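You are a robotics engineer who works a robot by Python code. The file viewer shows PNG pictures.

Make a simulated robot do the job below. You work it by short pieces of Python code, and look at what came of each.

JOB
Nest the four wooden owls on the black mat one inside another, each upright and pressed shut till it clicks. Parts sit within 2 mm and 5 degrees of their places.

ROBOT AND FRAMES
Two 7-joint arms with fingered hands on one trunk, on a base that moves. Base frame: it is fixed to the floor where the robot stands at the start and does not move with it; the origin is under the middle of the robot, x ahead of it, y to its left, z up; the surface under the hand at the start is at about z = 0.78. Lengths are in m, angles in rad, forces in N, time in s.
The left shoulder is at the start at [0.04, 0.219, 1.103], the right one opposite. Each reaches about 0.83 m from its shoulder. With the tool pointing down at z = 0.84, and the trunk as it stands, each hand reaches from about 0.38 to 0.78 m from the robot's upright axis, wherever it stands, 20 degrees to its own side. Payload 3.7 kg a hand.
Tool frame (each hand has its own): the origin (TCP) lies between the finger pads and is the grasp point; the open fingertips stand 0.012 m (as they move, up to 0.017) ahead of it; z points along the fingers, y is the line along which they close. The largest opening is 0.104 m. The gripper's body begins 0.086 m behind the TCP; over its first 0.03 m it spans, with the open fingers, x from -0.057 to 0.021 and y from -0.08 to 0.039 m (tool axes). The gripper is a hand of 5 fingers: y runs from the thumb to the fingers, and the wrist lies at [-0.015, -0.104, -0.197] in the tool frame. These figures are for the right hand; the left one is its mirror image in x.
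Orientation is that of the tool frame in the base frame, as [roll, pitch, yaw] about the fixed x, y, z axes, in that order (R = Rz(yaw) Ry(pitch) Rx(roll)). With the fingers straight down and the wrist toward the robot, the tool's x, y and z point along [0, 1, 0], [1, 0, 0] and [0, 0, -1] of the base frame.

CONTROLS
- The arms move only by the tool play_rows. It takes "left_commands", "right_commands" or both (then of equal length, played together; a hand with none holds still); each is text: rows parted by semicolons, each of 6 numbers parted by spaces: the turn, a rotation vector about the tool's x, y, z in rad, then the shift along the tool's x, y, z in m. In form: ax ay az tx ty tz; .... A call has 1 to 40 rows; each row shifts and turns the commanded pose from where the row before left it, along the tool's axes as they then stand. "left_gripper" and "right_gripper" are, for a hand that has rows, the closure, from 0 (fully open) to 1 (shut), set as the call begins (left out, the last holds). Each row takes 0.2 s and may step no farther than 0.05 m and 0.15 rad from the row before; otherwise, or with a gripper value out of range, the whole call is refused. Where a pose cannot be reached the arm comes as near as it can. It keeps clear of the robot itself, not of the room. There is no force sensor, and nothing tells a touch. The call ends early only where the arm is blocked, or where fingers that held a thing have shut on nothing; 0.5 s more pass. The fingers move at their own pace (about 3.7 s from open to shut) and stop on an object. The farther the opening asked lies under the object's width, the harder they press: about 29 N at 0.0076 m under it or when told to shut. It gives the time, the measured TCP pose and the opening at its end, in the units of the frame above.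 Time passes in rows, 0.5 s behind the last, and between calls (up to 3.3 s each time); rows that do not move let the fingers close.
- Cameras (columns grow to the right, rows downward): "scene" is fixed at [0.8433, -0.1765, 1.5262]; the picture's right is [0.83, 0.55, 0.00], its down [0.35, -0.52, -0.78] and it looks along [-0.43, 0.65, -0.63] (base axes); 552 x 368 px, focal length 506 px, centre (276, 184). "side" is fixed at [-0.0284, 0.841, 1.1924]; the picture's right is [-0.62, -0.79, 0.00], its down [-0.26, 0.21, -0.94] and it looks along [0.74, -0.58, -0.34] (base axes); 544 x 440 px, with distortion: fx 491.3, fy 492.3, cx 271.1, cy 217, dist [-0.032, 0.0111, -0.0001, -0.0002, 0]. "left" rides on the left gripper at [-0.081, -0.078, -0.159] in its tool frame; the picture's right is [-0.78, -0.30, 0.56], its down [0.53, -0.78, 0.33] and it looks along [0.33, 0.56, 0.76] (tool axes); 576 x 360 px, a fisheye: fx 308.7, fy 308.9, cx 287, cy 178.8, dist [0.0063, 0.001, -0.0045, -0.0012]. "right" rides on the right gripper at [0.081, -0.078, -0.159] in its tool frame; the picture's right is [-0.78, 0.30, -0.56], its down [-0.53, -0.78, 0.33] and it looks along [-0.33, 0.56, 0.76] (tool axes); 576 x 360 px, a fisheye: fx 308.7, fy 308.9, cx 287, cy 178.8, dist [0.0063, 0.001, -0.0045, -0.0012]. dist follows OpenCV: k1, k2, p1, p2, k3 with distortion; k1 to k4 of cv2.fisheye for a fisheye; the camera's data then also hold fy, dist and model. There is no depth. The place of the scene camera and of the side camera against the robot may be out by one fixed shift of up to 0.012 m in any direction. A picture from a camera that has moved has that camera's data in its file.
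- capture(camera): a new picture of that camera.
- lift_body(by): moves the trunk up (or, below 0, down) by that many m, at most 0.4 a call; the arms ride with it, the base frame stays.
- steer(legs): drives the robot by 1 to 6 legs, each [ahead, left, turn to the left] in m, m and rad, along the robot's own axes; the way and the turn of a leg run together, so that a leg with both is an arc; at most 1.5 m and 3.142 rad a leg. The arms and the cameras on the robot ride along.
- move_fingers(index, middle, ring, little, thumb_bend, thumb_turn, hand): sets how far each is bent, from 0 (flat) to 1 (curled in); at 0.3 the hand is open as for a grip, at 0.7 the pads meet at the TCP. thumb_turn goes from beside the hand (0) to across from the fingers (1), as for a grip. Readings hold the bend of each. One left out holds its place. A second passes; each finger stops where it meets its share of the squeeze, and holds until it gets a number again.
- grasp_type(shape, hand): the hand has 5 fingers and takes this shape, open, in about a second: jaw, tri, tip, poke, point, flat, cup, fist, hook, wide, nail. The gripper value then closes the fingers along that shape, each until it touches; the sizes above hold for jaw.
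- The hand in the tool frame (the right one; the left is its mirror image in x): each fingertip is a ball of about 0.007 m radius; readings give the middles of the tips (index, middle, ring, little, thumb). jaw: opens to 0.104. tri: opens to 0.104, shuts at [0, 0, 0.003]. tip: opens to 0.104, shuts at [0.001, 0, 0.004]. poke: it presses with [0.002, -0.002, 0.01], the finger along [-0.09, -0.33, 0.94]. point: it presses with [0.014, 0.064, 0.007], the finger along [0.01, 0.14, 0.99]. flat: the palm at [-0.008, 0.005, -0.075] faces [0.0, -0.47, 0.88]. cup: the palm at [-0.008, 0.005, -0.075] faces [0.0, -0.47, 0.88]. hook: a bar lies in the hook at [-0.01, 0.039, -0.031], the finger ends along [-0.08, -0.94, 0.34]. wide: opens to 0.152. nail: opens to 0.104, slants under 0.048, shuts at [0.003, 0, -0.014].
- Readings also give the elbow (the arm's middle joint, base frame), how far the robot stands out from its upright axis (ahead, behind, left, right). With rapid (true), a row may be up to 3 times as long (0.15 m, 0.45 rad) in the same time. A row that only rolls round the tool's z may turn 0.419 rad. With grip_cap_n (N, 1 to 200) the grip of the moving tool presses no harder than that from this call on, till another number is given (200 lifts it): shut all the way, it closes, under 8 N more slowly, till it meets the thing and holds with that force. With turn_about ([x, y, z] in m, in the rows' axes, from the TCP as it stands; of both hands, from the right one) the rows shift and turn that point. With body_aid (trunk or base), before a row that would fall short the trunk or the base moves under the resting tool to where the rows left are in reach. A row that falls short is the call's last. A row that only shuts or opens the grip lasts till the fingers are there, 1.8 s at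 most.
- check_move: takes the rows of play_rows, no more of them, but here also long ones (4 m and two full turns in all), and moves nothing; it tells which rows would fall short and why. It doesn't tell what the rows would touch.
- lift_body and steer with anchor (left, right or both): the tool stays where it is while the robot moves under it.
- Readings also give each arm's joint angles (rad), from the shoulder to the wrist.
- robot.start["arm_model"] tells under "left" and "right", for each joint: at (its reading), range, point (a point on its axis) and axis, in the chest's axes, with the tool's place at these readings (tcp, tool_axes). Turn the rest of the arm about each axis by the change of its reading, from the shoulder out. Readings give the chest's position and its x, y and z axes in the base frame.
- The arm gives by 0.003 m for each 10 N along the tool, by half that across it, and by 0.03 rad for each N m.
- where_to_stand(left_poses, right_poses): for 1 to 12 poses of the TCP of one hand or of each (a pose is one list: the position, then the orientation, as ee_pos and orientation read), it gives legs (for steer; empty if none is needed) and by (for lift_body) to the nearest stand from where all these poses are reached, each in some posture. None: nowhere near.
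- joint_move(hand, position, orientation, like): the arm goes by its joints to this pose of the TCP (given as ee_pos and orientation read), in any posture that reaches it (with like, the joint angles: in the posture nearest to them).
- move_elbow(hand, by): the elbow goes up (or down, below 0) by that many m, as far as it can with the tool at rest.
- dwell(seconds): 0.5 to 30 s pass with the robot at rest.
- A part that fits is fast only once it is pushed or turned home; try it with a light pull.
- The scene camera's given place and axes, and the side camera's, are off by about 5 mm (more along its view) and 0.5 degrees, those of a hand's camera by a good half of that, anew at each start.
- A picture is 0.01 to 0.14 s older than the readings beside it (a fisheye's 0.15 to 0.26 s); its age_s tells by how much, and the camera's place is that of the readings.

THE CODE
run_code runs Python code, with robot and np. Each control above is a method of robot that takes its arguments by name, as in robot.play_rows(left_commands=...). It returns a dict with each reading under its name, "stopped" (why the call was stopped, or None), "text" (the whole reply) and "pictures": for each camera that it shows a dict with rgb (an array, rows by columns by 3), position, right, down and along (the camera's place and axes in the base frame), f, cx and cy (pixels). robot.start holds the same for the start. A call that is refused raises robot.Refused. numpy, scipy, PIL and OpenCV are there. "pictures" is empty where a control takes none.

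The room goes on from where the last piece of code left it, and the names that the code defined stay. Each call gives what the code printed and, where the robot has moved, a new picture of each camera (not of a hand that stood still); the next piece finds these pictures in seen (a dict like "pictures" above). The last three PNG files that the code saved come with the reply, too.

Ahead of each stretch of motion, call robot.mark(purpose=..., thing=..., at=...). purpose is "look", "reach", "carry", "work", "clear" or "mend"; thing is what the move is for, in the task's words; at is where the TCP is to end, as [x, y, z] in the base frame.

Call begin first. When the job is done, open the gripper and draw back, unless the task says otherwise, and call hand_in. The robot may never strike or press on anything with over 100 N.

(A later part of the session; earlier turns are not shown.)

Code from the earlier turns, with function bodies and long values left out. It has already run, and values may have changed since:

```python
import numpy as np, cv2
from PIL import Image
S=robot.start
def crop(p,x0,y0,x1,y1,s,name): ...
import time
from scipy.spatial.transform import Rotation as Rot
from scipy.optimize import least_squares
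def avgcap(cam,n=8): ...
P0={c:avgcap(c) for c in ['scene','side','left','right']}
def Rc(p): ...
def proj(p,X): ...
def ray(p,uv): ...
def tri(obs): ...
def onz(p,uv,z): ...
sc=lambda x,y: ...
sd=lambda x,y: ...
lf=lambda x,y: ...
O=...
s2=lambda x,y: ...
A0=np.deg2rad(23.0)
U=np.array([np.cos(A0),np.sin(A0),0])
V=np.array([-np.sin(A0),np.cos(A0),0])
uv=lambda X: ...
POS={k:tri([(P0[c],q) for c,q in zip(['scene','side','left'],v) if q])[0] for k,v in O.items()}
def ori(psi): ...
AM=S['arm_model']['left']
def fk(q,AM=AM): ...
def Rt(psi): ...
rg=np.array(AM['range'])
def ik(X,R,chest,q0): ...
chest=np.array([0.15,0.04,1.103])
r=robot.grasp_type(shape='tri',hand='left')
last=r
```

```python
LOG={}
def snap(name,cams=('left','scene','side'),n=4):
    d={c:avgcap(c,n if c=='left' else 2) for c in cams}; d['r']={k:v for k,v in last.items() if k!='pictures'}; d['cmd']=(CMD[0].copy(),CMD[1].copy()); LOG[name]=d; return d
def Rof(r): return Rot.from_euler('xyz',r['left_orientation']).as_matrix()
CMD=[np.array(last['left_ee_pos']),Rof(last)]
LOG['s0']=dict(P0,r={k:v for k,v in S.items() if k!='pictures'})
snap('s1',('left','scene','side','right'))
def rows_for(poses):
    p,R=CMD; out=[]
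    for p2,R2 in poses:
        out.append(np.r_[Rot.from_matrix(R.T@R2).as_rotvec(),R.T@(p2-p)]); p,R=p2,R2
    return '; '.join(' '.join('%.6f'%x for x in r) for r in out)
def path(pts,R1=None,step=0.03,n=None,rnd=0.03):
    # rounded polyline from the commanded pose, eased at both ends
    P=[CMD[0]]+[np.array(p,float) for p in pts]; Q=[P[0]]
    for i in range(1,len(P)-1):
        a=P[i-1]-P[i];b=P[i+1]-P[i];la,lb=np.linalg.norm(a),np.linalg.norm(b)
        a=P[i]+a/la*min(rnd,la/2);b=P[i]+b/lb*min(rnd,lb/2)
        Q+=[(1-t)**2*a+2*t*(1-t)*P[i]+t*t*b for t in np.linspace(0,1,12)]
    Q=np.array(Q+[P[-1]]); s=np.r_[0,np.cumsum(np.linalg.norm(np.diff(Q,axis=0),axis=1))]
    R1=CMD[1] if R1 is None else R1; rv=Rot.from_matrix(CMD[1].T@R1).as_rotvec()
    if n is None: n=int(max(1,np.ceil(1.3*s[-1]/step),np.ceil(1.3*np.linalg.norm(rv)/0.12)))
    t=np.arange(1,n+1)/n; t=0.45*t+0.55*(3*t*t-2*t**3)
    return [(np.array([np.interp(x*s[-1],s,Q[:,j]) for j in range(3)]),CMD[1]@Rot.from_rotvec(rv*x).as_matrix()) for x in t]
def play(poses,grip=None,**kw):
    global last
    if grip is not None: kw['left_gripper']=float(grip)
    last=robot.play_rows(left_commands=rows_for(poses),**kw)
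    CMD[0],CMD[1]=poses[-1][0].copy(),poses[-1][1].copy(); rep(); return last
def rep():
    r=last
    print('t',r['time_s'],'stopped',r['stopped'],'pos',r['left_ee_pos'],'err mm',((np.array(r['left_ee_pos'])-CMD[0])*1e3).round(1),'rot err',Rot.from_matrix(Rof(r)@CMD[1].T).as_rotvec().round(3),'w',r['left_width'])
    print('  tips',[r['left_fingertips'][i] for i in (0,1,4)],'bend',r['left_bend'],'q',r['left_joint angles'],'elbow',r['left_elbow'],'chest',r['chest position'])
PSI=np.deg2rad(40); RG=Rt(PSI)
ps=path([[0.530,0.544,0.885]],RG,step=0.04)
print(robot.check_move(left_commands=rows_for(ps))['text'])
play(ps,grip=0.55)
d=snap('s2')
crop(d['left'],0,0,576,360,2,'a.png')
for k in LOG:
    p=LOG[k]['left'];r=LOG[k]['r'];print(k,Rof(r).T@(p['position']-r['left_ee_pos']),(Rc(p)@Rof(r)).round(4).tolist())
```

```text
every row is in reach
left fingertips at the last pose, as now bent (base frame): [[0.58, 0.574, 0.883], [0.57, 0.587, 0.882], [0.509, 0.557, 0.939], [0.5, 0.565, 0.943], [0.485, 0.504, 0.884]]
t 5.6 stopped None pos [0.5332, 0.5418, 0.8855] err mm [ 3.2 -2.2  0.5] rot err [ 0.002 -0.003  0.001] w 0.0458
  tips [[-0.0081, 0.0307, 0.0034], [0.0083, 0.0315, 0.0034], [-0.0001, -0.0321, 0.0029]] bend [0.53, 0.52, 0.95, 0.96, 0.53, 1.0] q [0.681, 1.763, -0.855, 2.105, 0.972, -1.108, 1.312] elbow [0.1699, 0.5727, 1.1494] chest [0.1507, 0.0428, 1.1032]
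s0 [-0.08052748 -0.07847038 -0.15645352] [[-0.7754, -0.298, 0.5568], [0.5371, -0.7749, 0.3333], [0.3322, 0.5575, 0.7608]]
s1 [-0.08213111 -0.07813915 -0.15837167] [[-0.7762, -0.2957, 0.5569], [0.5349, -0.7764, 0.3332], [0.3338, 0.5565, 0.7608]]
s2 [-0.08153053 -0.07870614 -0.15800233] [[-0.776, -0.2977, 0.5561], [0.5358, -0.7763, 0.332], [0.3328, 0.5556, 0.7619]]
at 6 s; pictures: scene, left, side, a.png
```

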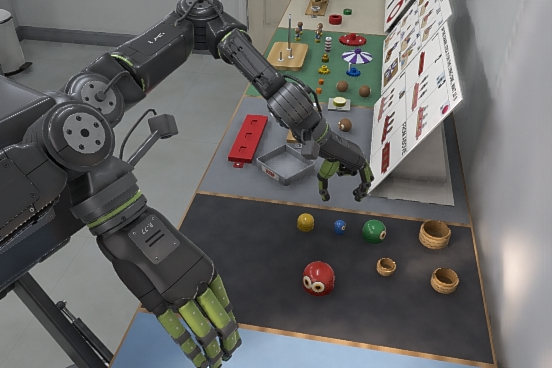

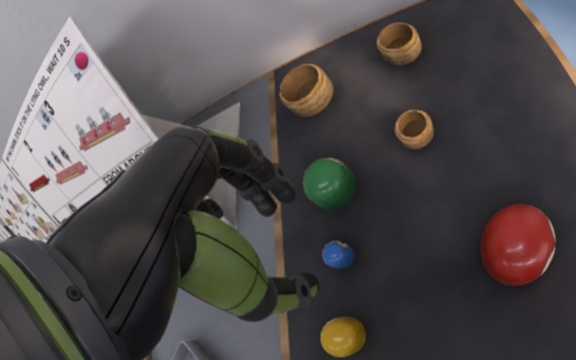

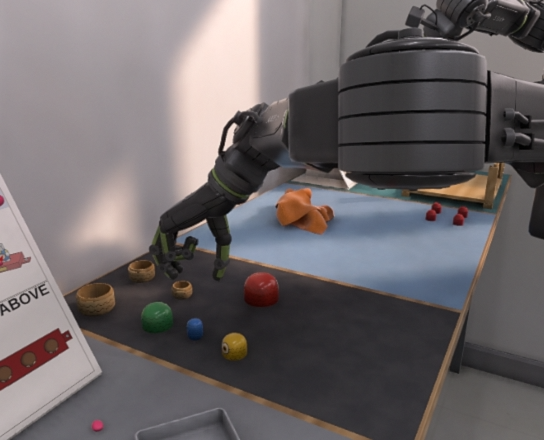

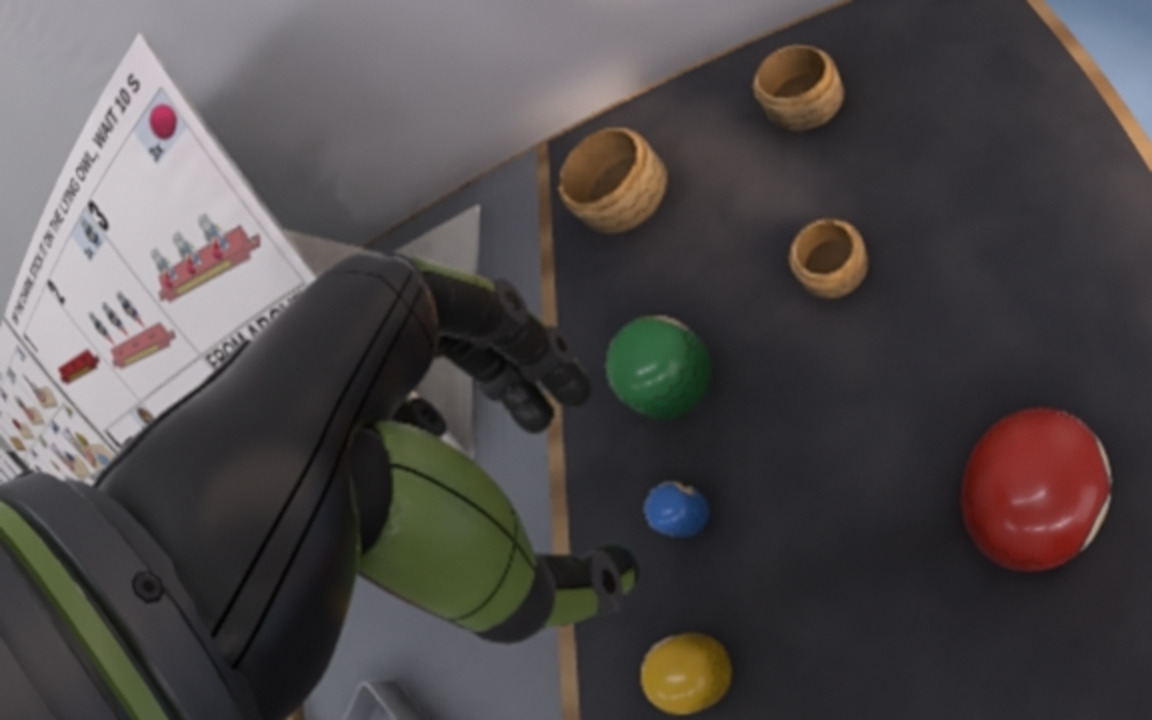

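```python
import re,ast
def cmdpose(n=14):
    rng=np.random.default_rng(1); tips=np.array(last['left_fingertips']); A=[];B=[]
    for i in range(n):
        t=np.r_[rng.uniform(-0.05,0.05,2),rng.uniform(-0.1,0)]
        tx=robot.check_move(left_commands='0 0 0 %.5f %.5f %.5f'%tuple(t))['text']
        m=re.search(r'\(base frame\): (\[\[.*\]\])',tx)
        if m: A.append(tips+t);B.append(np.array(ast.literal_eval(m.group(1))))
    A=np.vstack(A);B=np.vstack(B)
    R=Rot.align_vectors(B-B.mean(0),A-A.mean(0))[0].as_matrix(); p=B.mean(0)-R@A.mean(0)
    return p,R,(B-A@R.T-p).std()
p,R,e=cmdpose(); print(p,Rot.from_matrix(R@RG.T).as_rotvec(),e)
d=snap('s2',n=10)
print(d['left']['position']-RG@np.array([-0.081,-0.078,-0.159]))
crop(d['left'],270,10,445,160,7,'a.png')
crop(d['left'],290,150,570,360,4,'b.png')
```

```text
[0.53029757 0.54262328 0.88547089] [-0.00134994  0.00302609  0.00047198] 0.0003781144581279577
[0.53258567 0.54068703 0.8843    ]
at 6 s; pictures: scene, side, a.png, b.png
```

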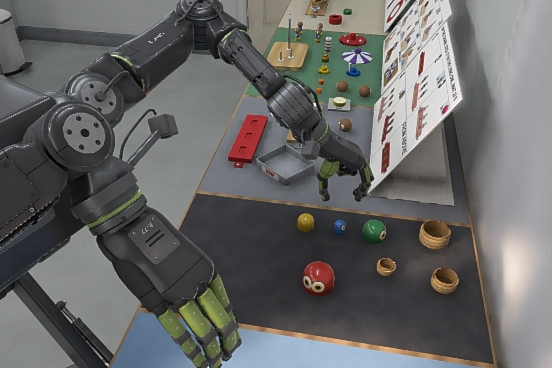

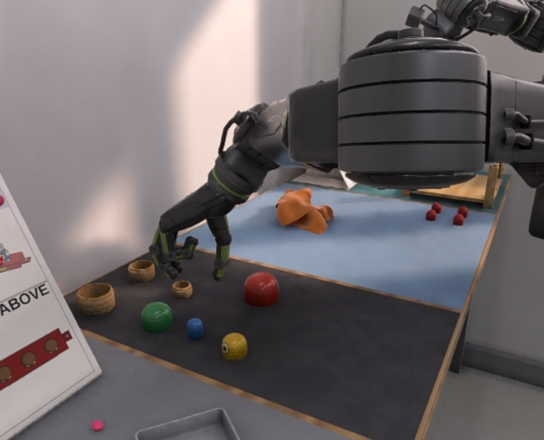

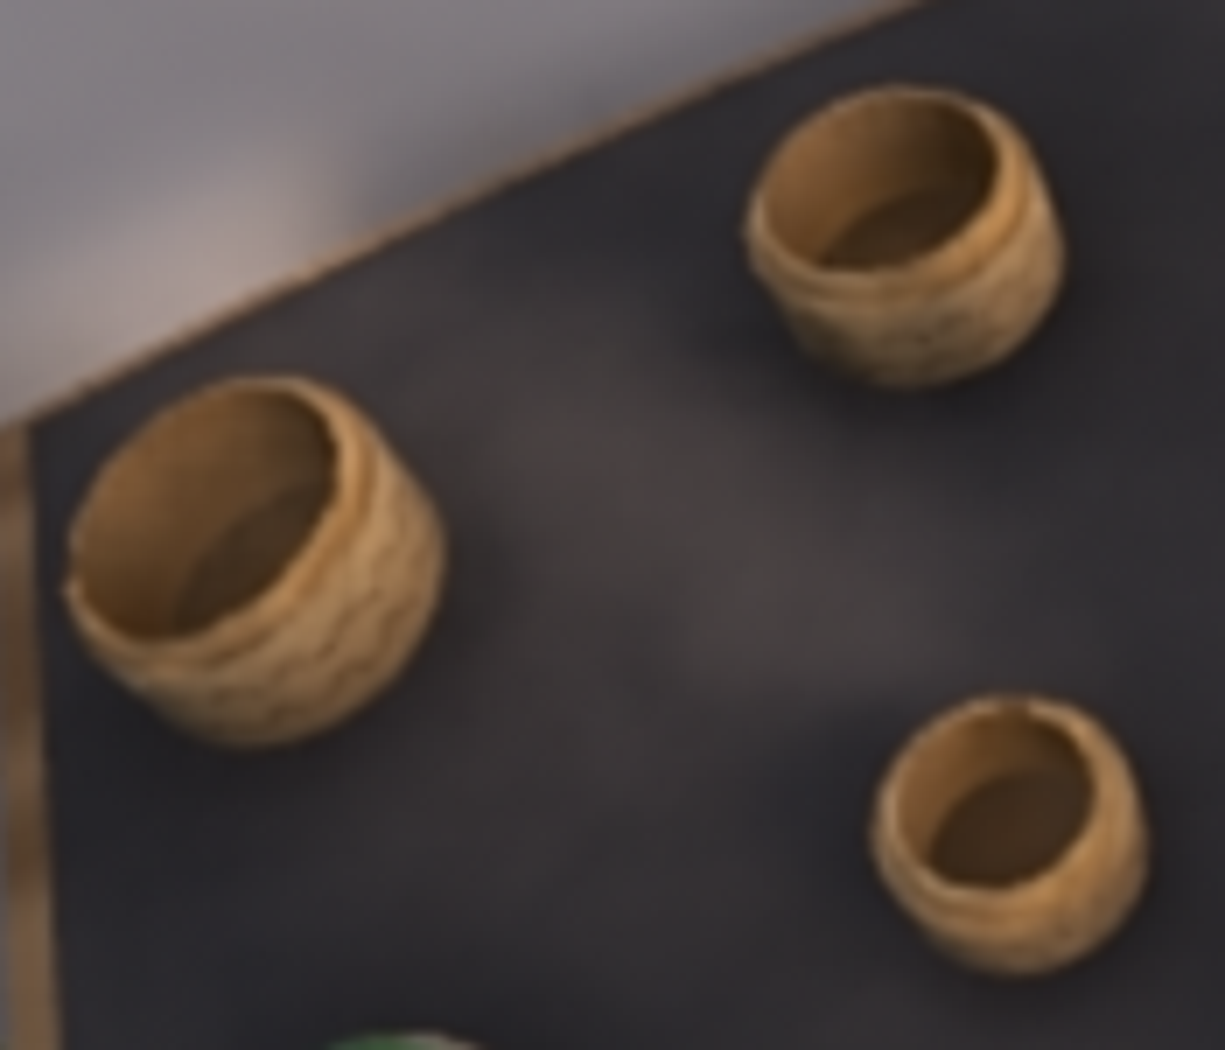

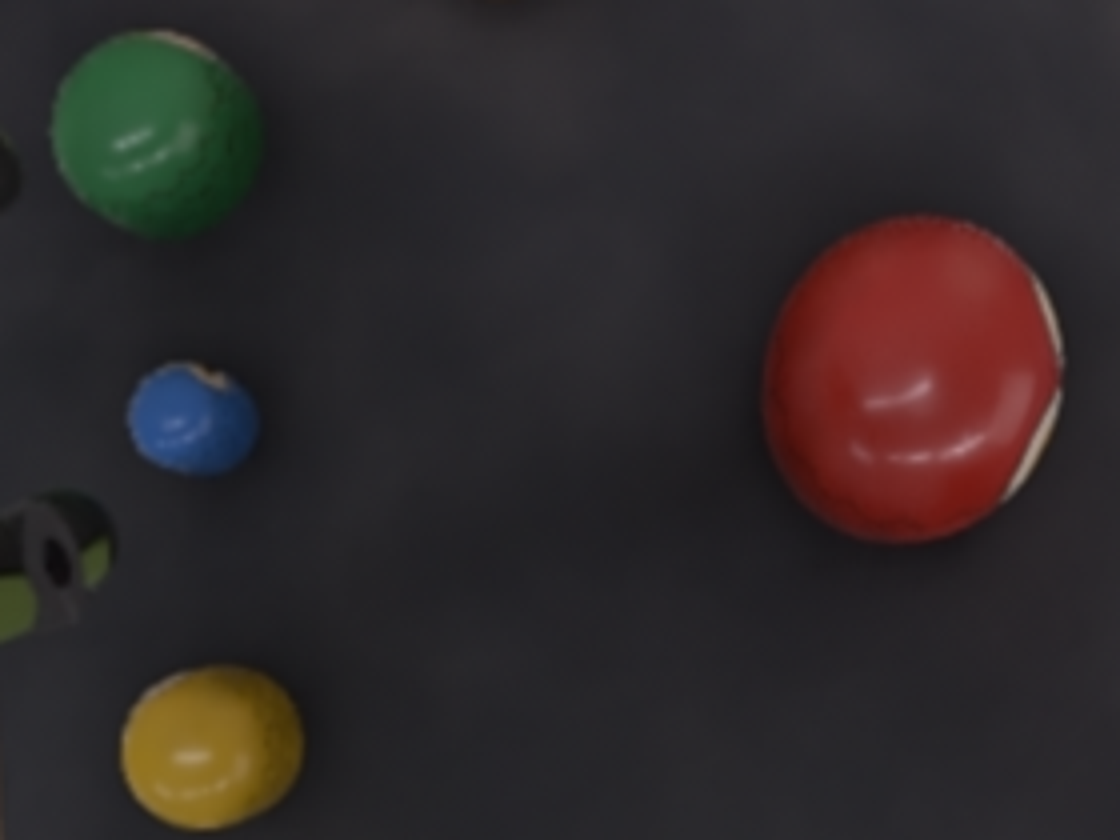

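```python
from scipy.ndimage import map_coordinates
NAMES=['blue','yellow','green','red','B3','B2','B1']
# shapes (mm): tops [R,H,h1,n,dr0]; bottoms [R,H,zs,rl,drb,zb]
SH={'blue':[11.5,29,18,2.4,1.5],'yellow':[17.5,31,15,2.4,0],'green':[23,37,16,2.4,0],'red':[29,47,20,2.4,0],
    'B3':[17.5,22,15,14.5,2,5],'B2':[23,28,21,20,2,6],'B1':[29,36,29,26,2.5,8]}
SH={k:np.array(v,float) for k,v in SH.items()}; SH0={k:v.copy() for k,v in SH.items()}
def prof(k,s):
    if k[0]=='B':
        R,H,zs,rl,drb,zb=s; return np.array([[R-drb,0],[R-drb*.3,zb*.45],[R,zb],[R,zs],[rl,H]])*1e-3
    R,H,h1,n,dr0=s; a=np.linspace(0,np.pi/2,12)
    return np.r_[[[R-dr0,0],[R,4]],np.c_[R*np.abs(np.cos(a))**(2/n),h1+(H-h1)*np.sin(a)**(2/n)]]*1e-3
AZ=np.linspace(0,2*np.pi,48,endpoint=False)
def pts3(pr,X,tilt=None):
    P=np.stack([np.outer(pr[:,0],np.cos(AZ)),np.outer(pr[:,0],np.sin(AZ)),np.repeat(pr[:,1:2],len(AZ),1)],-1).reshape(-1,3)
    if tilt is not None: P=P@Rot.from_rotvec([tilt[0],tilt[1],0]).as_matrix().T
    return P+X
ND=np.c_[np.cos(np.linspace(0,2*np.pi,120,endpoint=False)),np.sin(np.linspace(0,2*np.pi,120,endpoint=False))]
def sdist(p,P,E):
    h=(proj(p,P)@ND.T).max(0); return (E@ND.T-h).max(1)
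def outline(p,P,n=60):
    q=proj(p,P); H=cv2.convexHull(q.astype(np.float32))[:,0].astype(float); H=np.r_[H,H[:1]]
    s=np.r_[0,np.cumsum(np.linalg.norm(np.diff(H,axis=0),axis=1))]; t=np.linspace(0,s[-1],n,endpoint=False)
    C=np.c_[np.interp(t,s,H[:,0]),np.interp(t,s,H[:,1])]; T=np.roll(C,-1,0)-np.roll(C,1,0); N=np.c_[T[:,1],-T[:,0]];N/=np.linalg.norm(N,axis=1)[:,None]
    if ((C-C.mean(0))*N).sum()<0:N=-N
    return C,N
def chroma(rgb,k):
    r,g,b=[rgb[...,i].astype(float) for i in range(3)]
    return {'blue':b-r,'yellow':(r+g)/2-b,'green':g-r,'red':r-g}.get(k,r-b)
def edges(p,k,C,N,w=4):
    im=p['rgb'].astype(float); t=np.arange(-w-2,w+2.01,0.1); E=[]
    for c,n in zip(C,N):
        q=c+t[:,None]*n
        if q.min()<1 or q[:,0].max()>im.shape[1]-2 or q[:,1].max()>im.shape[0]-2: continue
        v=np.stack([map_coordinates(im[...,i],[q[:,1],q[:,0]],order=1) for i in range(3)],1)
        ch=chroma(v,k); g=ch[:-20]-ch[20:]; g[:10]=0; g[-10:]=0; i=np.argmax(g)+10
        if g.max()<9 or ch[min(i+20,len(t)-1)]>0.5*ch[i-20] : continue
        a,b=v[i-18],v[i+18]; dv=a-b
        if np.linalg.norm(dv)<12: continue
        f=np.clip(((v[i-18:i+19]-b)@dv)/(dv@dv),0,1)
        E.append(c+n*(t[i-18]+0.1*(f.sum()-0.5)))
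    return np.array(E).reshape(-1,2)
def adj(p,x):
    # x: shift (mm) and turn (mrad) in the camera's own axes
    R=Rc(p); q=dict(p); q['position']=p['position']+R.T@(x[:3]*1e-3); R2=Rot.from_rotvec(x[3:]*1e-3).as_matrix().T@R
    q['right'],q['down'],q['along']=R2; return q
def find(p,k,P,w=7):
    C,N=outline(p,P); sh=np.zeros(2)
    for ww in (w,4,3):
        E=edges(p,k,C+sh,N,ww)
        if len(E)<15: return np.zeros((0,2))
        sh=least_squares(lambda s:sdist(p,P,E-s),sh,loss='soft_l1').x
    return E
Z0=0.778
XY={k:POS[k][:2].copy() for k in NAMES}
VIEWS=[('s0','scene',NAMES),('s0','side',NAMES),('s0','left',['blue','yellow','red','B2']),('s1','left',['blue','yellow','red','green','B3','B1']),('s2','left',NAMES)]
ED={}
for s,c,ks in VIEWS:
    for k in ks:
        ED[s,c,k]=find(LOG[s][c],k,pts3(prof(k,SH[k]),np.r_[XY[k],Z0]),9)
print({k:len(v) for k,v in ED.items()})
CAL={c:np.zeros(6) for c in ['scene','side','left']}; FR={}
def cam(s,c,CAL=None,FR_=None):
    CAL=CAL or globals()['CAL']; FR_=FR if FR_ is None else FR_
    return adj(LOG[s][c],CAL[c]+(FR_.get(s,np.zeros(6)) if c=='left' else 0))
def bundle(extra=None):
    global Z0
    fs=sorted({s for s,c,k in ED if c=='left'})
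    for s in fs: FR.setdefault(s,np.zeros(6))
    x0=np.r_[Z0*1e3,np.concatenate([np.r_[XY[k]*1e3,SH[k]] for k in NAMES]),np.concatenate([CAL[c] for c in CAL]),np.concatenate([FR[s] for s in fs])]
    def un(x):
        i=1;xy={};sh={};ca={};fr={}
        for k in NAMES: n=len(SH[k]);xy[k]=x[i:i+2]*1e-3;sh[k]=x[i+2:i+2+n];i+=2+n
        for c in CAL: ca[c]=x[i:i+6];i+=6
        for s in fs: fr[s]=x[i:i+6];i+=6
        return x[0]*1e-3,xy,sh,ca,fr
    cache={}
    def f(x):
        z,xy,sh,ca,fr=un(x); out=[]
        for (s,c,k),E in ED.items():
            key=(s,c,k,z,xy[k].tobytes(),sh[k].tobytes(),ca[c].tobytes(),fr[s].tobytes() if c=='left' else 0)
            if key not in cache: cache[key]=sdist(cam(s,c,ca,fr),pts3(prof(k,sh[k]),np.r_[xy[k],z]),E)/0.5
            e=cache[key]; out.append(np.sign(e)*np.sqrt(np.log1p(e*e)))
        for k in NAMES: out.append((sh[k]-SH0[k])/(np.array([3,5,3,2,1.5,2]) if k[0]=='B' else np.array([3,5,5,.5,1.5])))
        out+= [ca['scene']/[7,7,9,7,7,7],ca['side']/[7,7,9,7,7,7],ca['left']/[2,2,3,4,4,4]]+[fr[s]/[1,1,1,1.5,1.5,1.5] for s in fs]+[[(z-0.78)/0.005]]
        if extra: out.append(extra(ca,fr))
        return np.concatenate(out)
    r=least_squares(f,x0,diff_step=None,max_nfev=40,jac=lambda x:np.stack([(f(x+0.02*e)-f(x-0.02*e))/0.04 for e in np.eye(len(x))],1))
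    Z0,xy,sh,ca,fr=un(r.x); XY.update(xy);SH.update(sh);CAL.update(ca);FR.update(fr)
    sg=np.sqrt(np.diag(np.linalg.inv(r.jac.T@r.jac)))
    print('cost',r.cost,'Z0',Z0,sg[:3])
    for k in NAMES: print(k,(XY[k]*1e3).round(1),SH[k].round(1))
    for c in CAL: print(c,CAL[c].round(1))
    for s in fs: print(s,FR[s].round(1))
t=time.time();bundle();print(time.time()-t)
def show(p,Ps,box,s,name,Es=()):
    x0,y0,x1,y1=box; im=np.array(crop(p,x0,y0,x1,y1,s,name)); im=(255*(im/255.)**0.75).astype(np.uint8)
    tr=lambda q:np.round(((q+0.5-[x0,y0])*s-0.5)*16).astype(np.int32)
    for P in Ps:
        C=outline(p,P,120)[0]; cv2.polylines(im,[tr(C)],True,(0,255,255),1,cv2.LINE_AA,4)
    for E in Es:
        for e in tr(E): cv2.circle(im,tuple(int(v) for v in e),24,(255,0,255),-1,cv2.LINE_AA,4)
    Image.fromarray(im).save(name)
allP=lambda:[pts3(prof(k,SH[k]),np.r_[XY[k],Z0]) for k in NAMES]
show(cam('s2','left'),allP(),(270,10,570,360),4,'a.png',[ED['s2','left',k] for k in NAMES])
show(cam('s0','side'),allP(),(60,245,300,375),6,'b.png',[ED['s0','side',k] for k in NAMES])
show(cam('s0','scene'),allP(),(280,195,480,315),6,'c.png',[ED['s0','scene',k] for k in NAMES])
```

```text
{('s0', 'scene', 'blue'): 60, ('s0', 'scene', 'yellow'): 60, ('s0', 'scene', 'green'): 59, ('s0', 'scene', 'red'): 60, ('s0', 'scene', 'B3'): 60, ('s0', 'scene', 'B2'): 60, ('s0', 'scene', 'B1'): 59, ('s0', 'side', 'blue'): 60, ('s0', 'side', 'yellow'): 60, ('s0', 'side', 'green'): 60, ('s0', 'side', 'red'): 60, ('s0', 'side', 'B3'): 60, ('s0', 'side', 'B2'): 53, ('s0', 'side', 'B1'): 43, ('s0', 'left', 'blue'): 60, ('s0', 'left', 'yellow'): 60, ('s0', 'left', 'red'): 59, ('s0', 'left', 'B2'): 60, ('s1', 'left', 'blue'): 60, ('s1', 'left', 'yellow'): 60, ('s1', 'left', 'red'): 60, ('s1', 'left', 'green'):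 60, ('s1', 'left', 'B3'): 60, ('s1', 'left', 'B1'): 60, ('s2', 'left', 'blue'): 60, ('s2', 'left', 'yellow'): 48, ('s2', 'left', 'green'): 60, ('s2', 'left', 'red'): 60, ('s2', 'left', 'B3'): 60, ('s2', 'left', 'B2'): 60, ('s2', 'left', 'B1'): 60}
cost 359.9864539358179 Z0 0.7836299192195421 [2.41304881 1.71321424 1.67289373]
blue [530.8 548.1] [10.7 28.5 20.   2.5  2.4]
yellow [462.8 524.8] [16.8 27.4 14.1  2.4 -0.6]
green [595.1 577.2] [22.6 35.4 15.9  2.3 -0.2]
red [563.8 401.9] [28.7 43.6 18.4  2.4 -0.5]
B3 [654.9 501.9] [16.5 17.2 15.  17.6  3.3  5.8]
B2 [759.4 528. ] [23.  24.  21.  23.1  3.4  6.4]
B1 [702.5 632.7] [28.5 30.5 29.  28.8  4.9  4.6]
scene [ 4.   4.3 14.8  9.8  4.  -4.5]
side [-4.4  2.1  1.3  0.1  0.8 -0.1]
left [ 0.3 -1.7  0.1 -4.5  3.5  4.2]
s0 [ 0.2 -0.1 -1.1  0.4 -0.1 -0.9]
s1 [ 0.4 -0.3  0.9 -0.6  0.2  0.1]
s2 [-0.5 -0.   0.2 -0.4  0.3  1.4]
6.646405458450317
at 6 s; pictures: a.png, b.png, c.png
```

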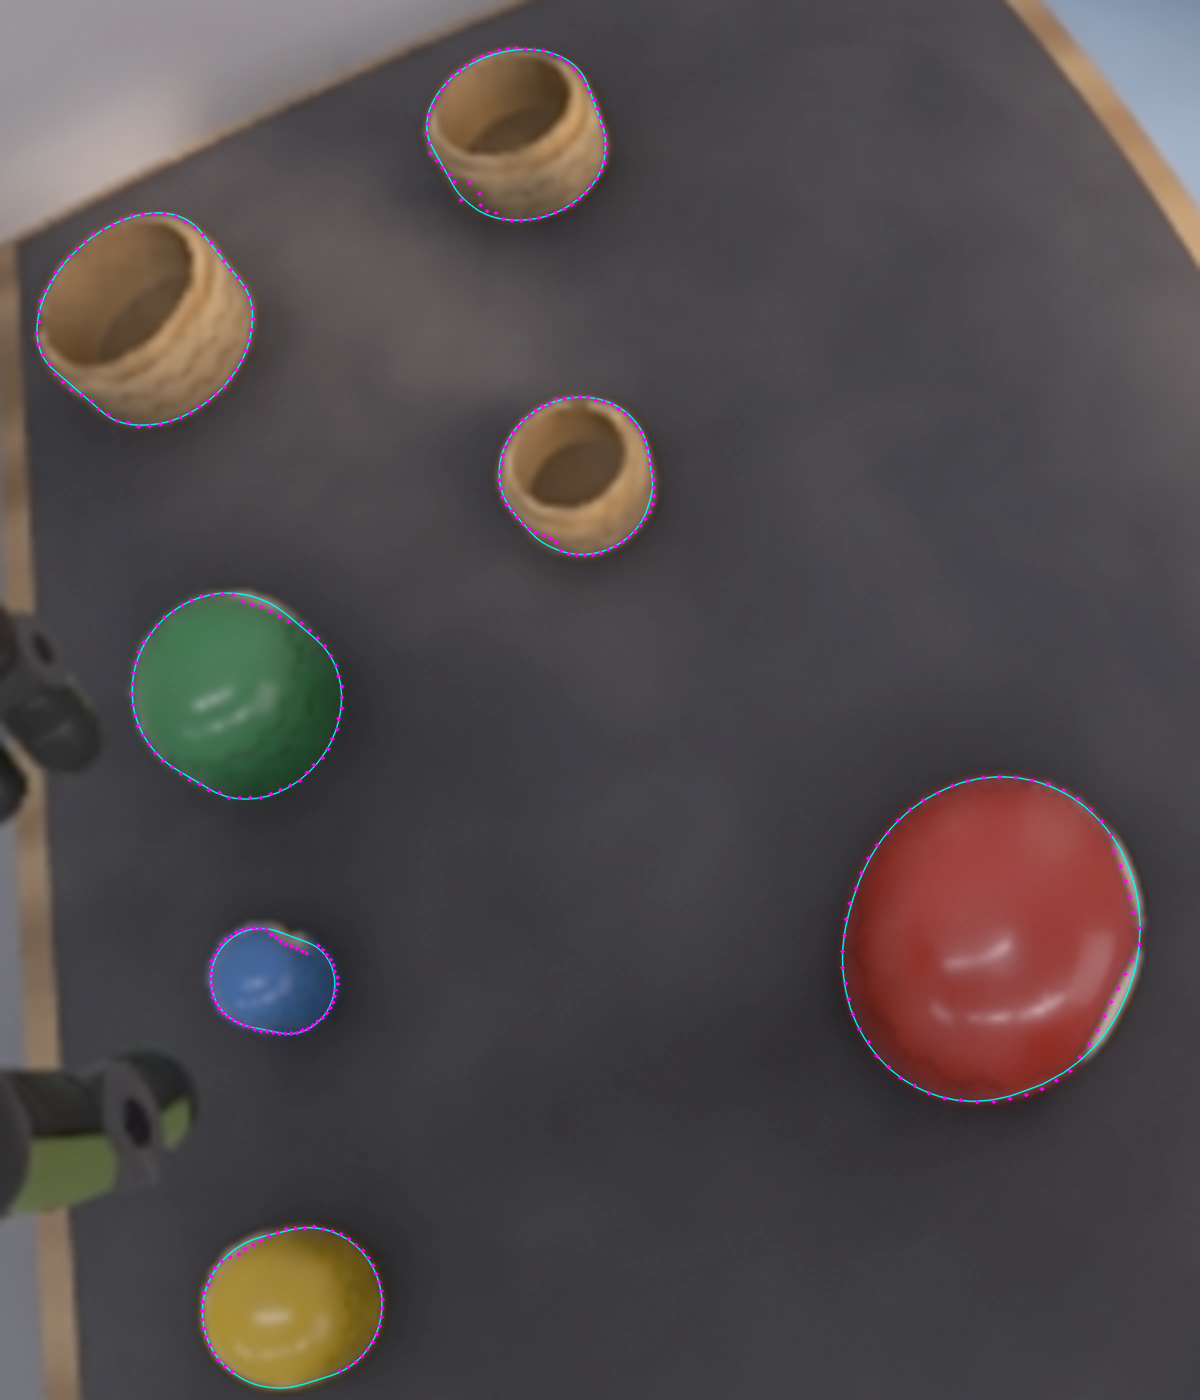

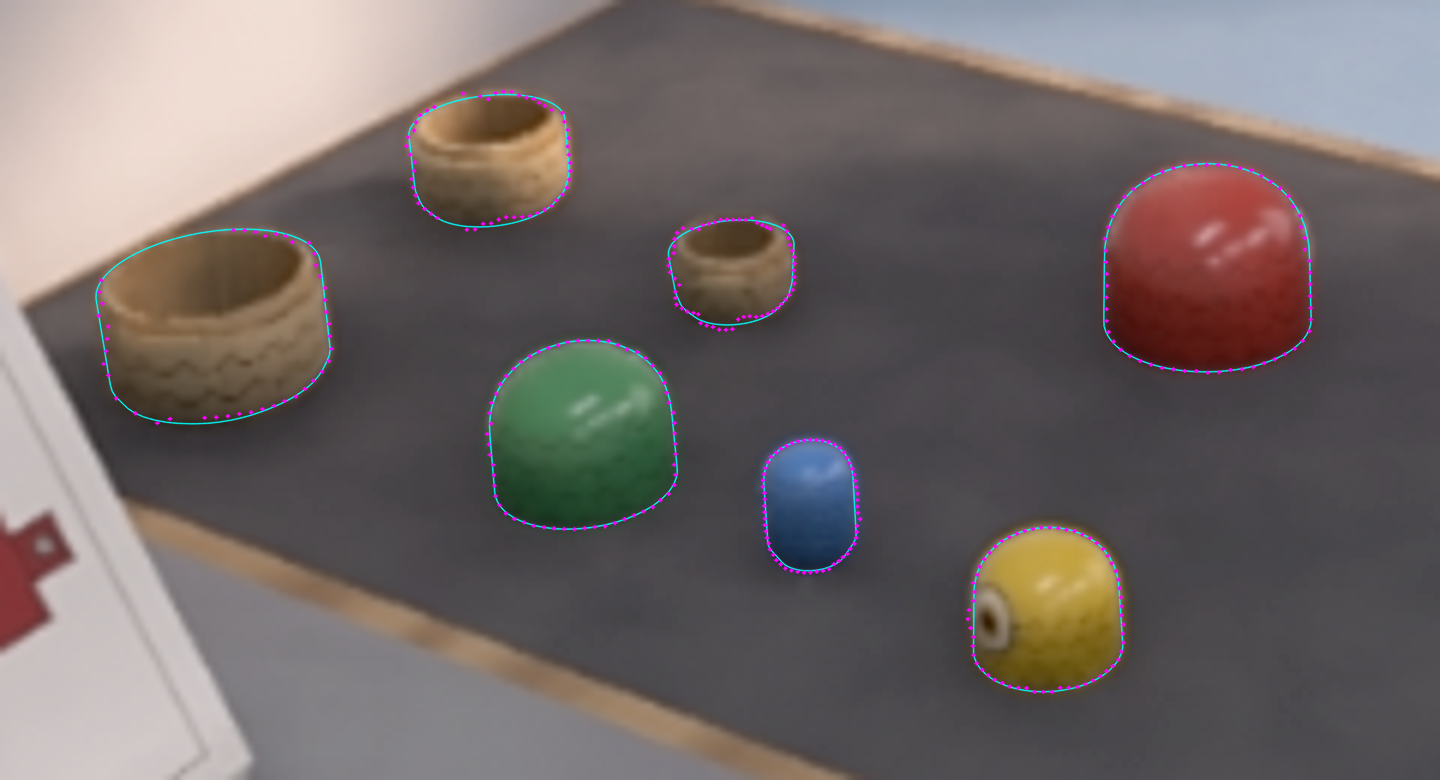

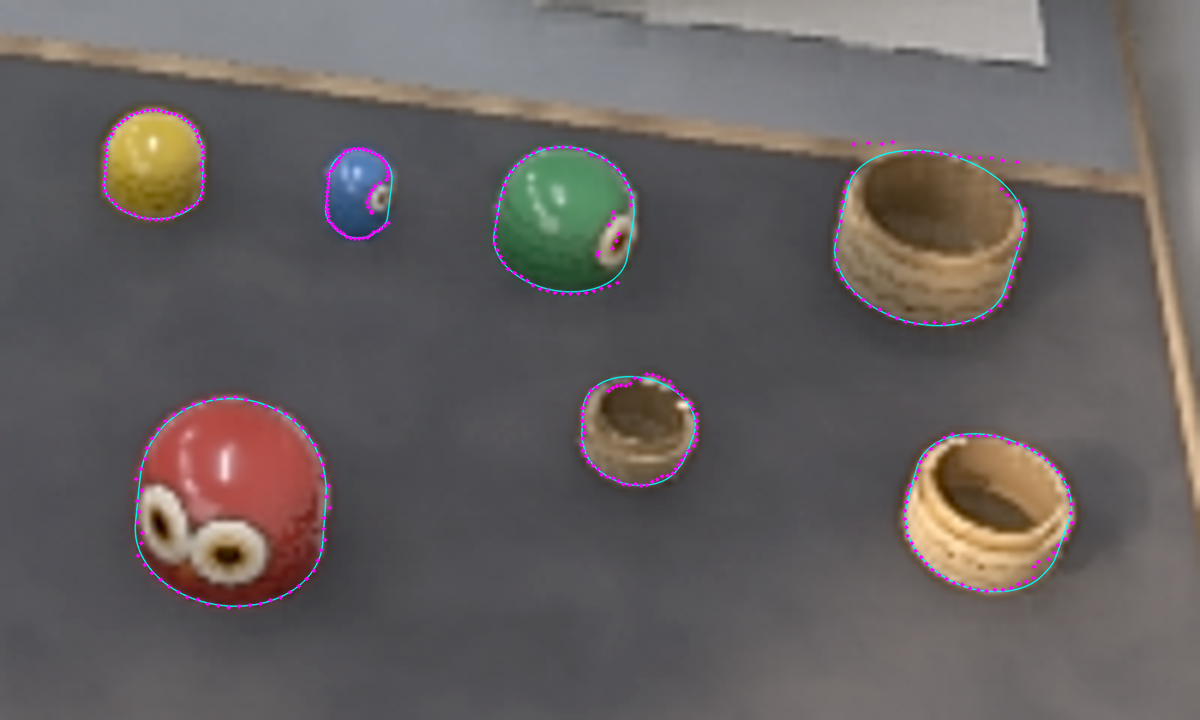

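```python
NOM=np.array([-0.081,-0.078,-0.159])
RCT=np.mean([Rc(LOG[k]['left'])@Rof(LOG[k]['r']) for k in LOG],0); u_,s_,v_=np.linalg.svd(RCT); RCT=u_@v_
def toolpose(s,FR_=None):
    FR_=FR if FR_ is None else FR_
    p=adj(LOG[s]['left'],FR_.get(s,np.zeros(6))); R=Rc(p).T@RCT; return p['position']-R@NOM,R
SPH=np.array([[np.cos(a)*np.cos(b),np.sin(a)*np.cos(b),np.sin(b)] for a in np.linspace(0,6.28,24) for b in np.linspace(-1.57,1.57,13)])
def tipsP(s,idx=(0,1,4),r=0.007):
    p,R=toolpose(s); return [p+R@np.array(LOG[s]['r']['left_fingertips'][i])+r*SPH for i in idx]
show(cam('s2','left'),tipsP('s2'),(230,150,340,320),6,'a.png')
show(cam('s2','side'),tipsP('s2'),(140,220,250,300),10,'b.png')
show(cam('s2','scene'),tipsP('s2'),(305,160,385,210),14,'c.png')
```

```text
at 6 s; pictures: a.png, b.png, c.png
```

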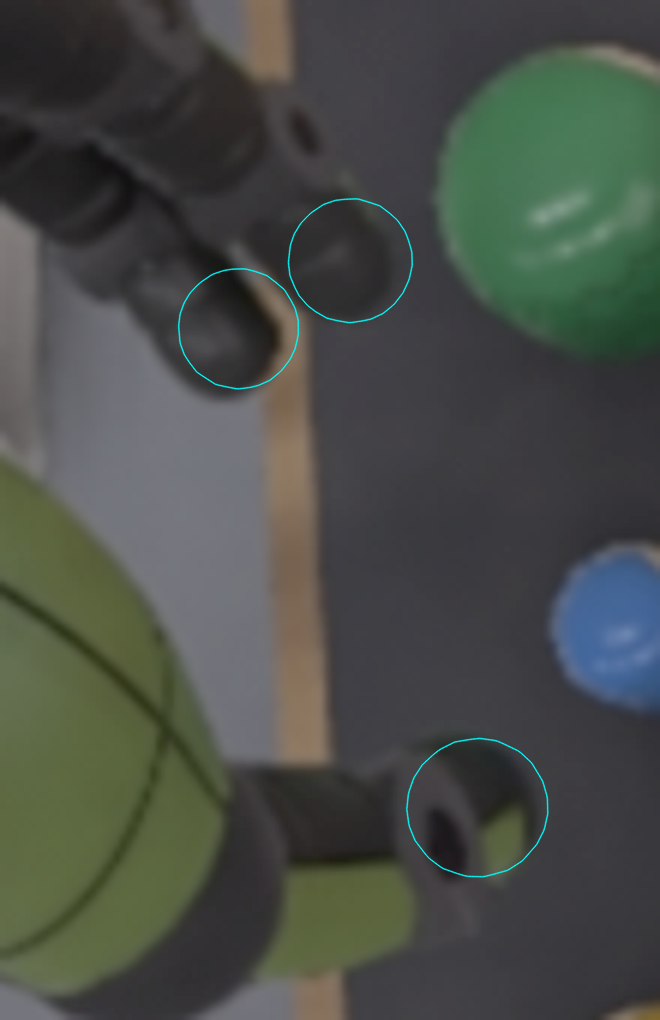

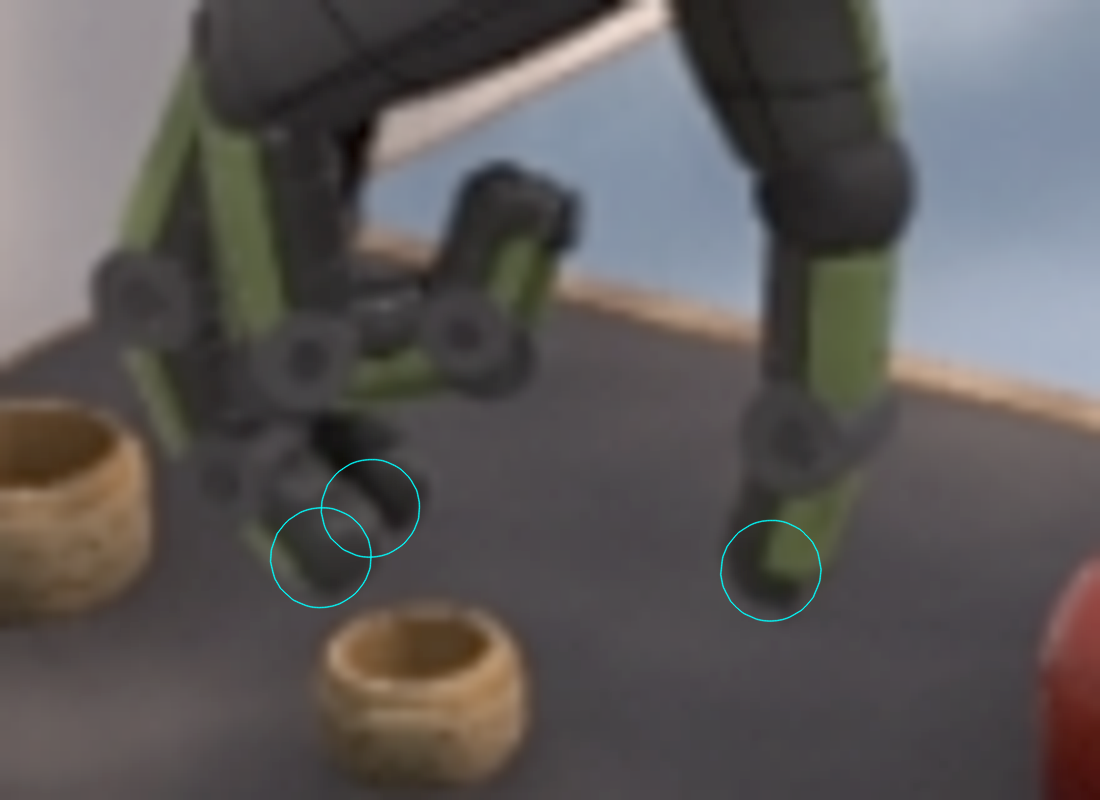

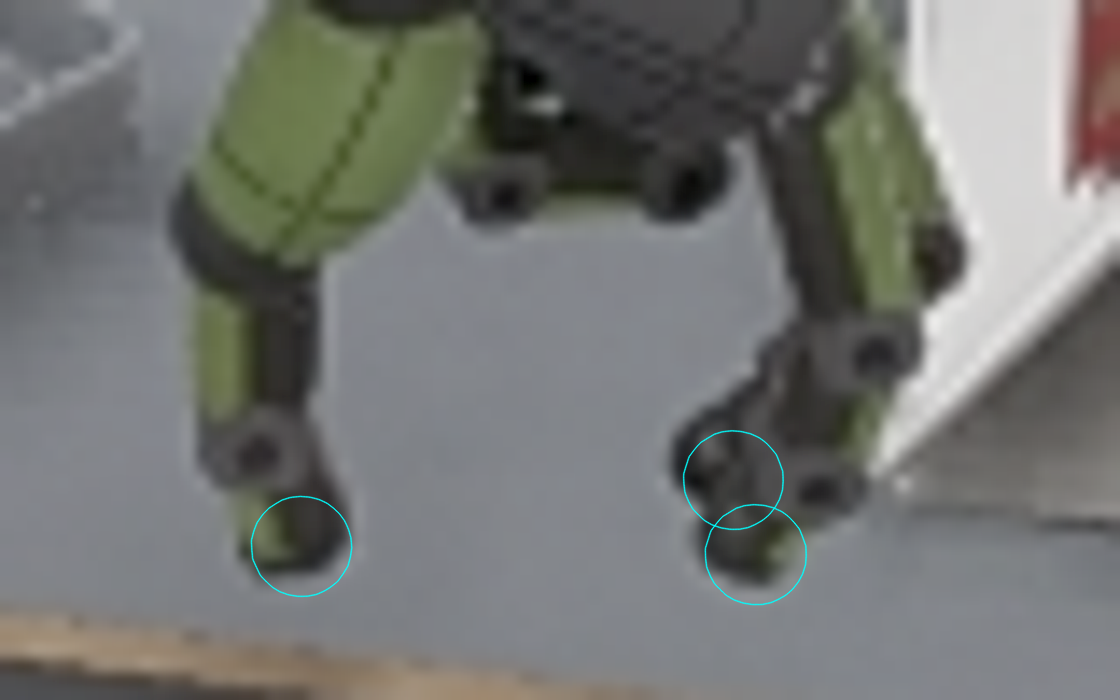

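```python
def ring(r,z,X): return np.c_[r*np.cos(AZ),r*np.sin(AZ),np.full(len(AZ),z)]+X
def rimedges(p,P,w=2.0):
    C,N=outline(p,P,50); im=p['rgb'].astype(float).mean(2); t=np.arange(-w-1,w+1.01,0.1);E=[]
    for c,n in zip(C,N):
        q=c+t[:,None]*n; v=map_coordinates(im,[q[:,1],q[:,0]],order=3); g=v[10:]-v[:-10]; i=np.argmax(g)
        if g[i]>10 and 3<i<len(g)-4: E.append(c+n*t[i+5])
    return np.array(E).reshape(-1,2)
RIM={'B3':np.array([13,22.]),'B2':np.array([19,29.]),'B1':np.array([25,35.])}
vs=[('s2','left'),('s0','scene'),('s0','side'),('s1','side'),('s1','scene')]
for k in RIM:
    X=np.r_[XY[k],Z0]
    for it in range(2):
        Es=[rimedges(cam(*v),ring(*RIM[k]*1e-3,X)) for v in vs]
        r=least_squares(lambda x:np.concatenate([sdist(cam(*v),ring(*x[:2]*1e-3,X+np.r_[x[2:],0]*1e-3),E) for v,E in zip(vs,Es)]+[x[2:]*1.0]),np.r_[RIM[k],0,0],loss='soft_l1',f_scale=.4)
        RIM[k]=r.x[:2]
    print(k,r.x.round(1),[len(E) for E in Es])
rr=[ring(*RIM[k]*1e-3,np.r_[XY[k],Z0]) for k in RIM]; fl=[ring(RIM[k][0]*1e-3,0.003,np.r_[XY[k],Z0]) for k in RIM]
show(cam('s2','left'),rr+fl,(270,10,445,160),7,'a.png')
show(cam('s2','side'),rr,(65,250,205,325),10,'b.png')
```

```text
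B3 [12.7 19.7  0.5  0.1] [46, 38, 49, 48, 40]
B2 [18.4 25.9  0.1 -0. ] [39, 46, 38, 34, 46]
B1 [24.8 32.1 -0.   0.4] [33, 48, 43, 43, 48]
at 6 s; pictures: a.png, b.png
```

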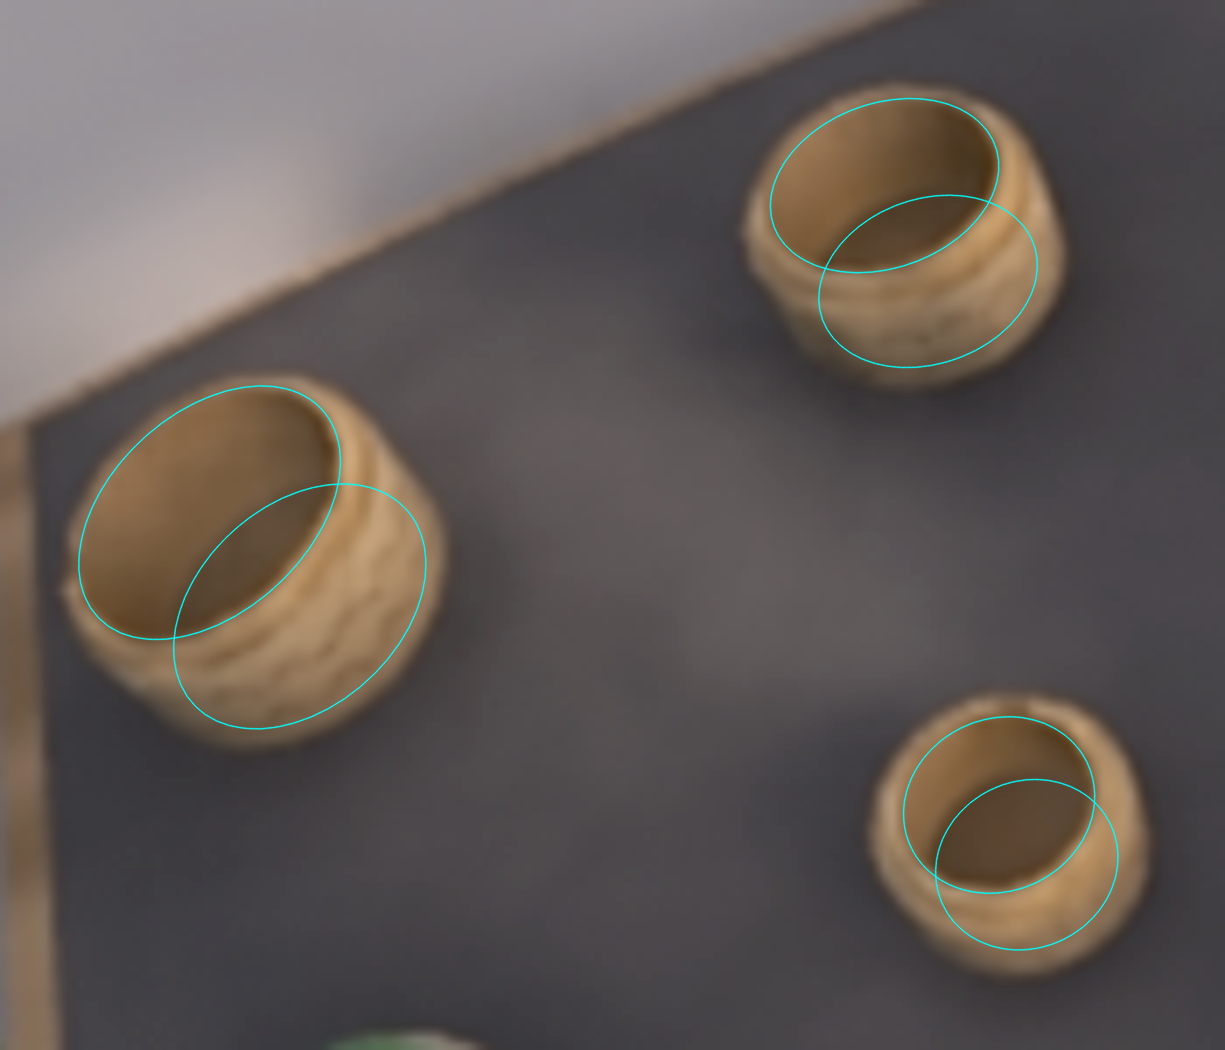

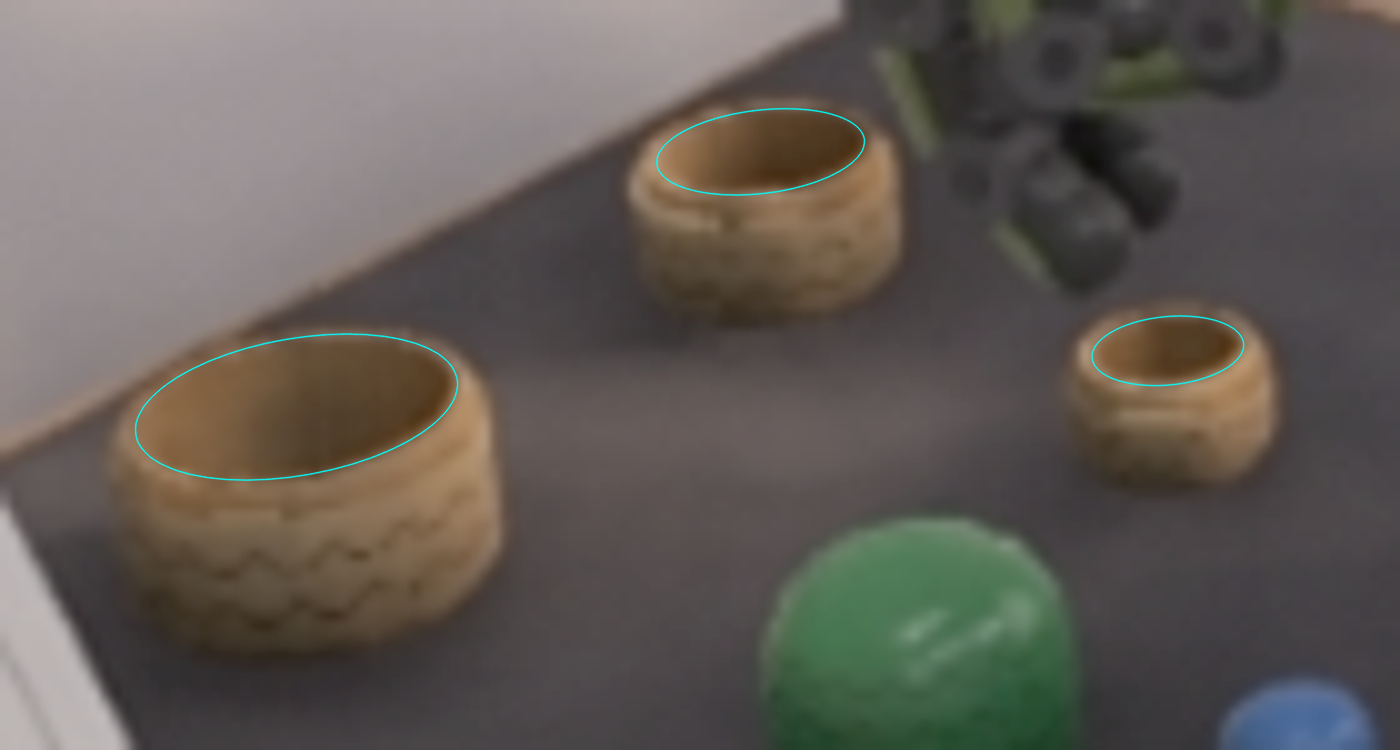

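```python
# better bottom profile: shoulder plus lip
for k,(R_,H_) in {'B3':(17,20.3),'B2':(23,26.3),'B1':(29,32.4)}.items():
    SH[k]=np.array([R_,H_,H_-4.5,R_-2.8,3.5,6.]);SH0[k]=SH[k].copy()
print(toolpose('s2')[0])
robot.mark(purpose="reach",thing="smallest (blue) owl",at=[0.5308,0.5481,0.808])
play(path([[0.5295,0.5495,0.824]],RG,step=0.025),grip=0.60)
d=snap('s3')
def addview(s,c,ks,w=5):
    for k in ks:
        E=find(cam(s,c),k,pts3(prof(k,SH[k]),np.r_[XY[k],Z0]),w)
        if len(E)>20: ED[s,c,k]=E
addview('s3','left',NAMES); addview('s1','side',NAMES); addview('s1','scene',NAMES)
bundle(); print(toolpose('s3')[0],cmdpose()[0])
show(cam('s3','left'),allP()+tipsP('s3'),(150,0,576,360),3,'a.png',[ED[k] for k in ED if k[:2]==('s3','left')])
show(cam('s3','side'),allP()+tipsP('s3'),(140,270,260,370),9,'b.png')
show(cam('s3','scene'),allP()+tipsP('s3'),(290,180,400,250),10,'c.png')
```

```text
[0.53273127 0.54131    0.88453038]
t 6.8 stopped None pos [0.5301, 0.5472, 0.824] err mm [ 0.6 -2.3  0. ] rot err [-0.004 -0.001 -0.002] w 0.0409
  tips [[-0.0078, 0.0282, 0.0045], [0.009, 0.0285, 0.0048], [-0.0003, -0.0287, 0.0031]] bend [0.54, 0.54, 0.95, 0.96, 0.55, 1.0] q [0.604, 1.716, -0.977, 2.061, 0.805, -0.981, 1.429] elbow [0.1815, 0.576, 1.1342] chest [0.1508, 0.043, 1.1032]
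cost 614.8140111200348 Z0 0.7811901832613041 [2.26282913 1.50729045 1.50076081]
blue [532.1 547.3] [10.9 28.5 18.6  2.8  2.4]
yellow [463.6 523.7] [16.9 27.5 13.9  2.4 -0.6]
green [596.7 576.7] [22.8 35.2 14.3  2.5 -0.3]
red [565.1 400.1] [29.1 44.  18.2  2.4 -0.2]
B3 [656.8 500.8] [16.9 17.8 15.8 17.5  3.6  7.1]
B2 [762.  527.3] [23.4 25.3 23.2 22.   4.1  6.5]
B1 [704.6 632.6] [28.9 32.4 30.1 27.1  5.4  4.7]
scene [ 3.   5.5  9.1  8.8  4.7 -4.9]
side [-4.   1.7 -2.  -0.9  0.9 -1.7]
left [ 1.5 -2.8 -1.2 -3.4  2.5  3.5]
s0 [ 1.   0.5 -1.2 -0.3  0.6 -0.9]
s1 [ 0.7 -0.2  1.4 -1.   0.8 -0.1]
s2 [ 0.3  0.5  1.4 -1.6  0.8  1.4]
s3 [-1.6 -1.6 -1.7  2.5 -2.   0.1]
[0.52883174 0.54657927 0.82730644] [0.53030254 0.54815731 0.82501322]
at 7 s; pictures: scene, left, side, a.png, b.png, c.png
```

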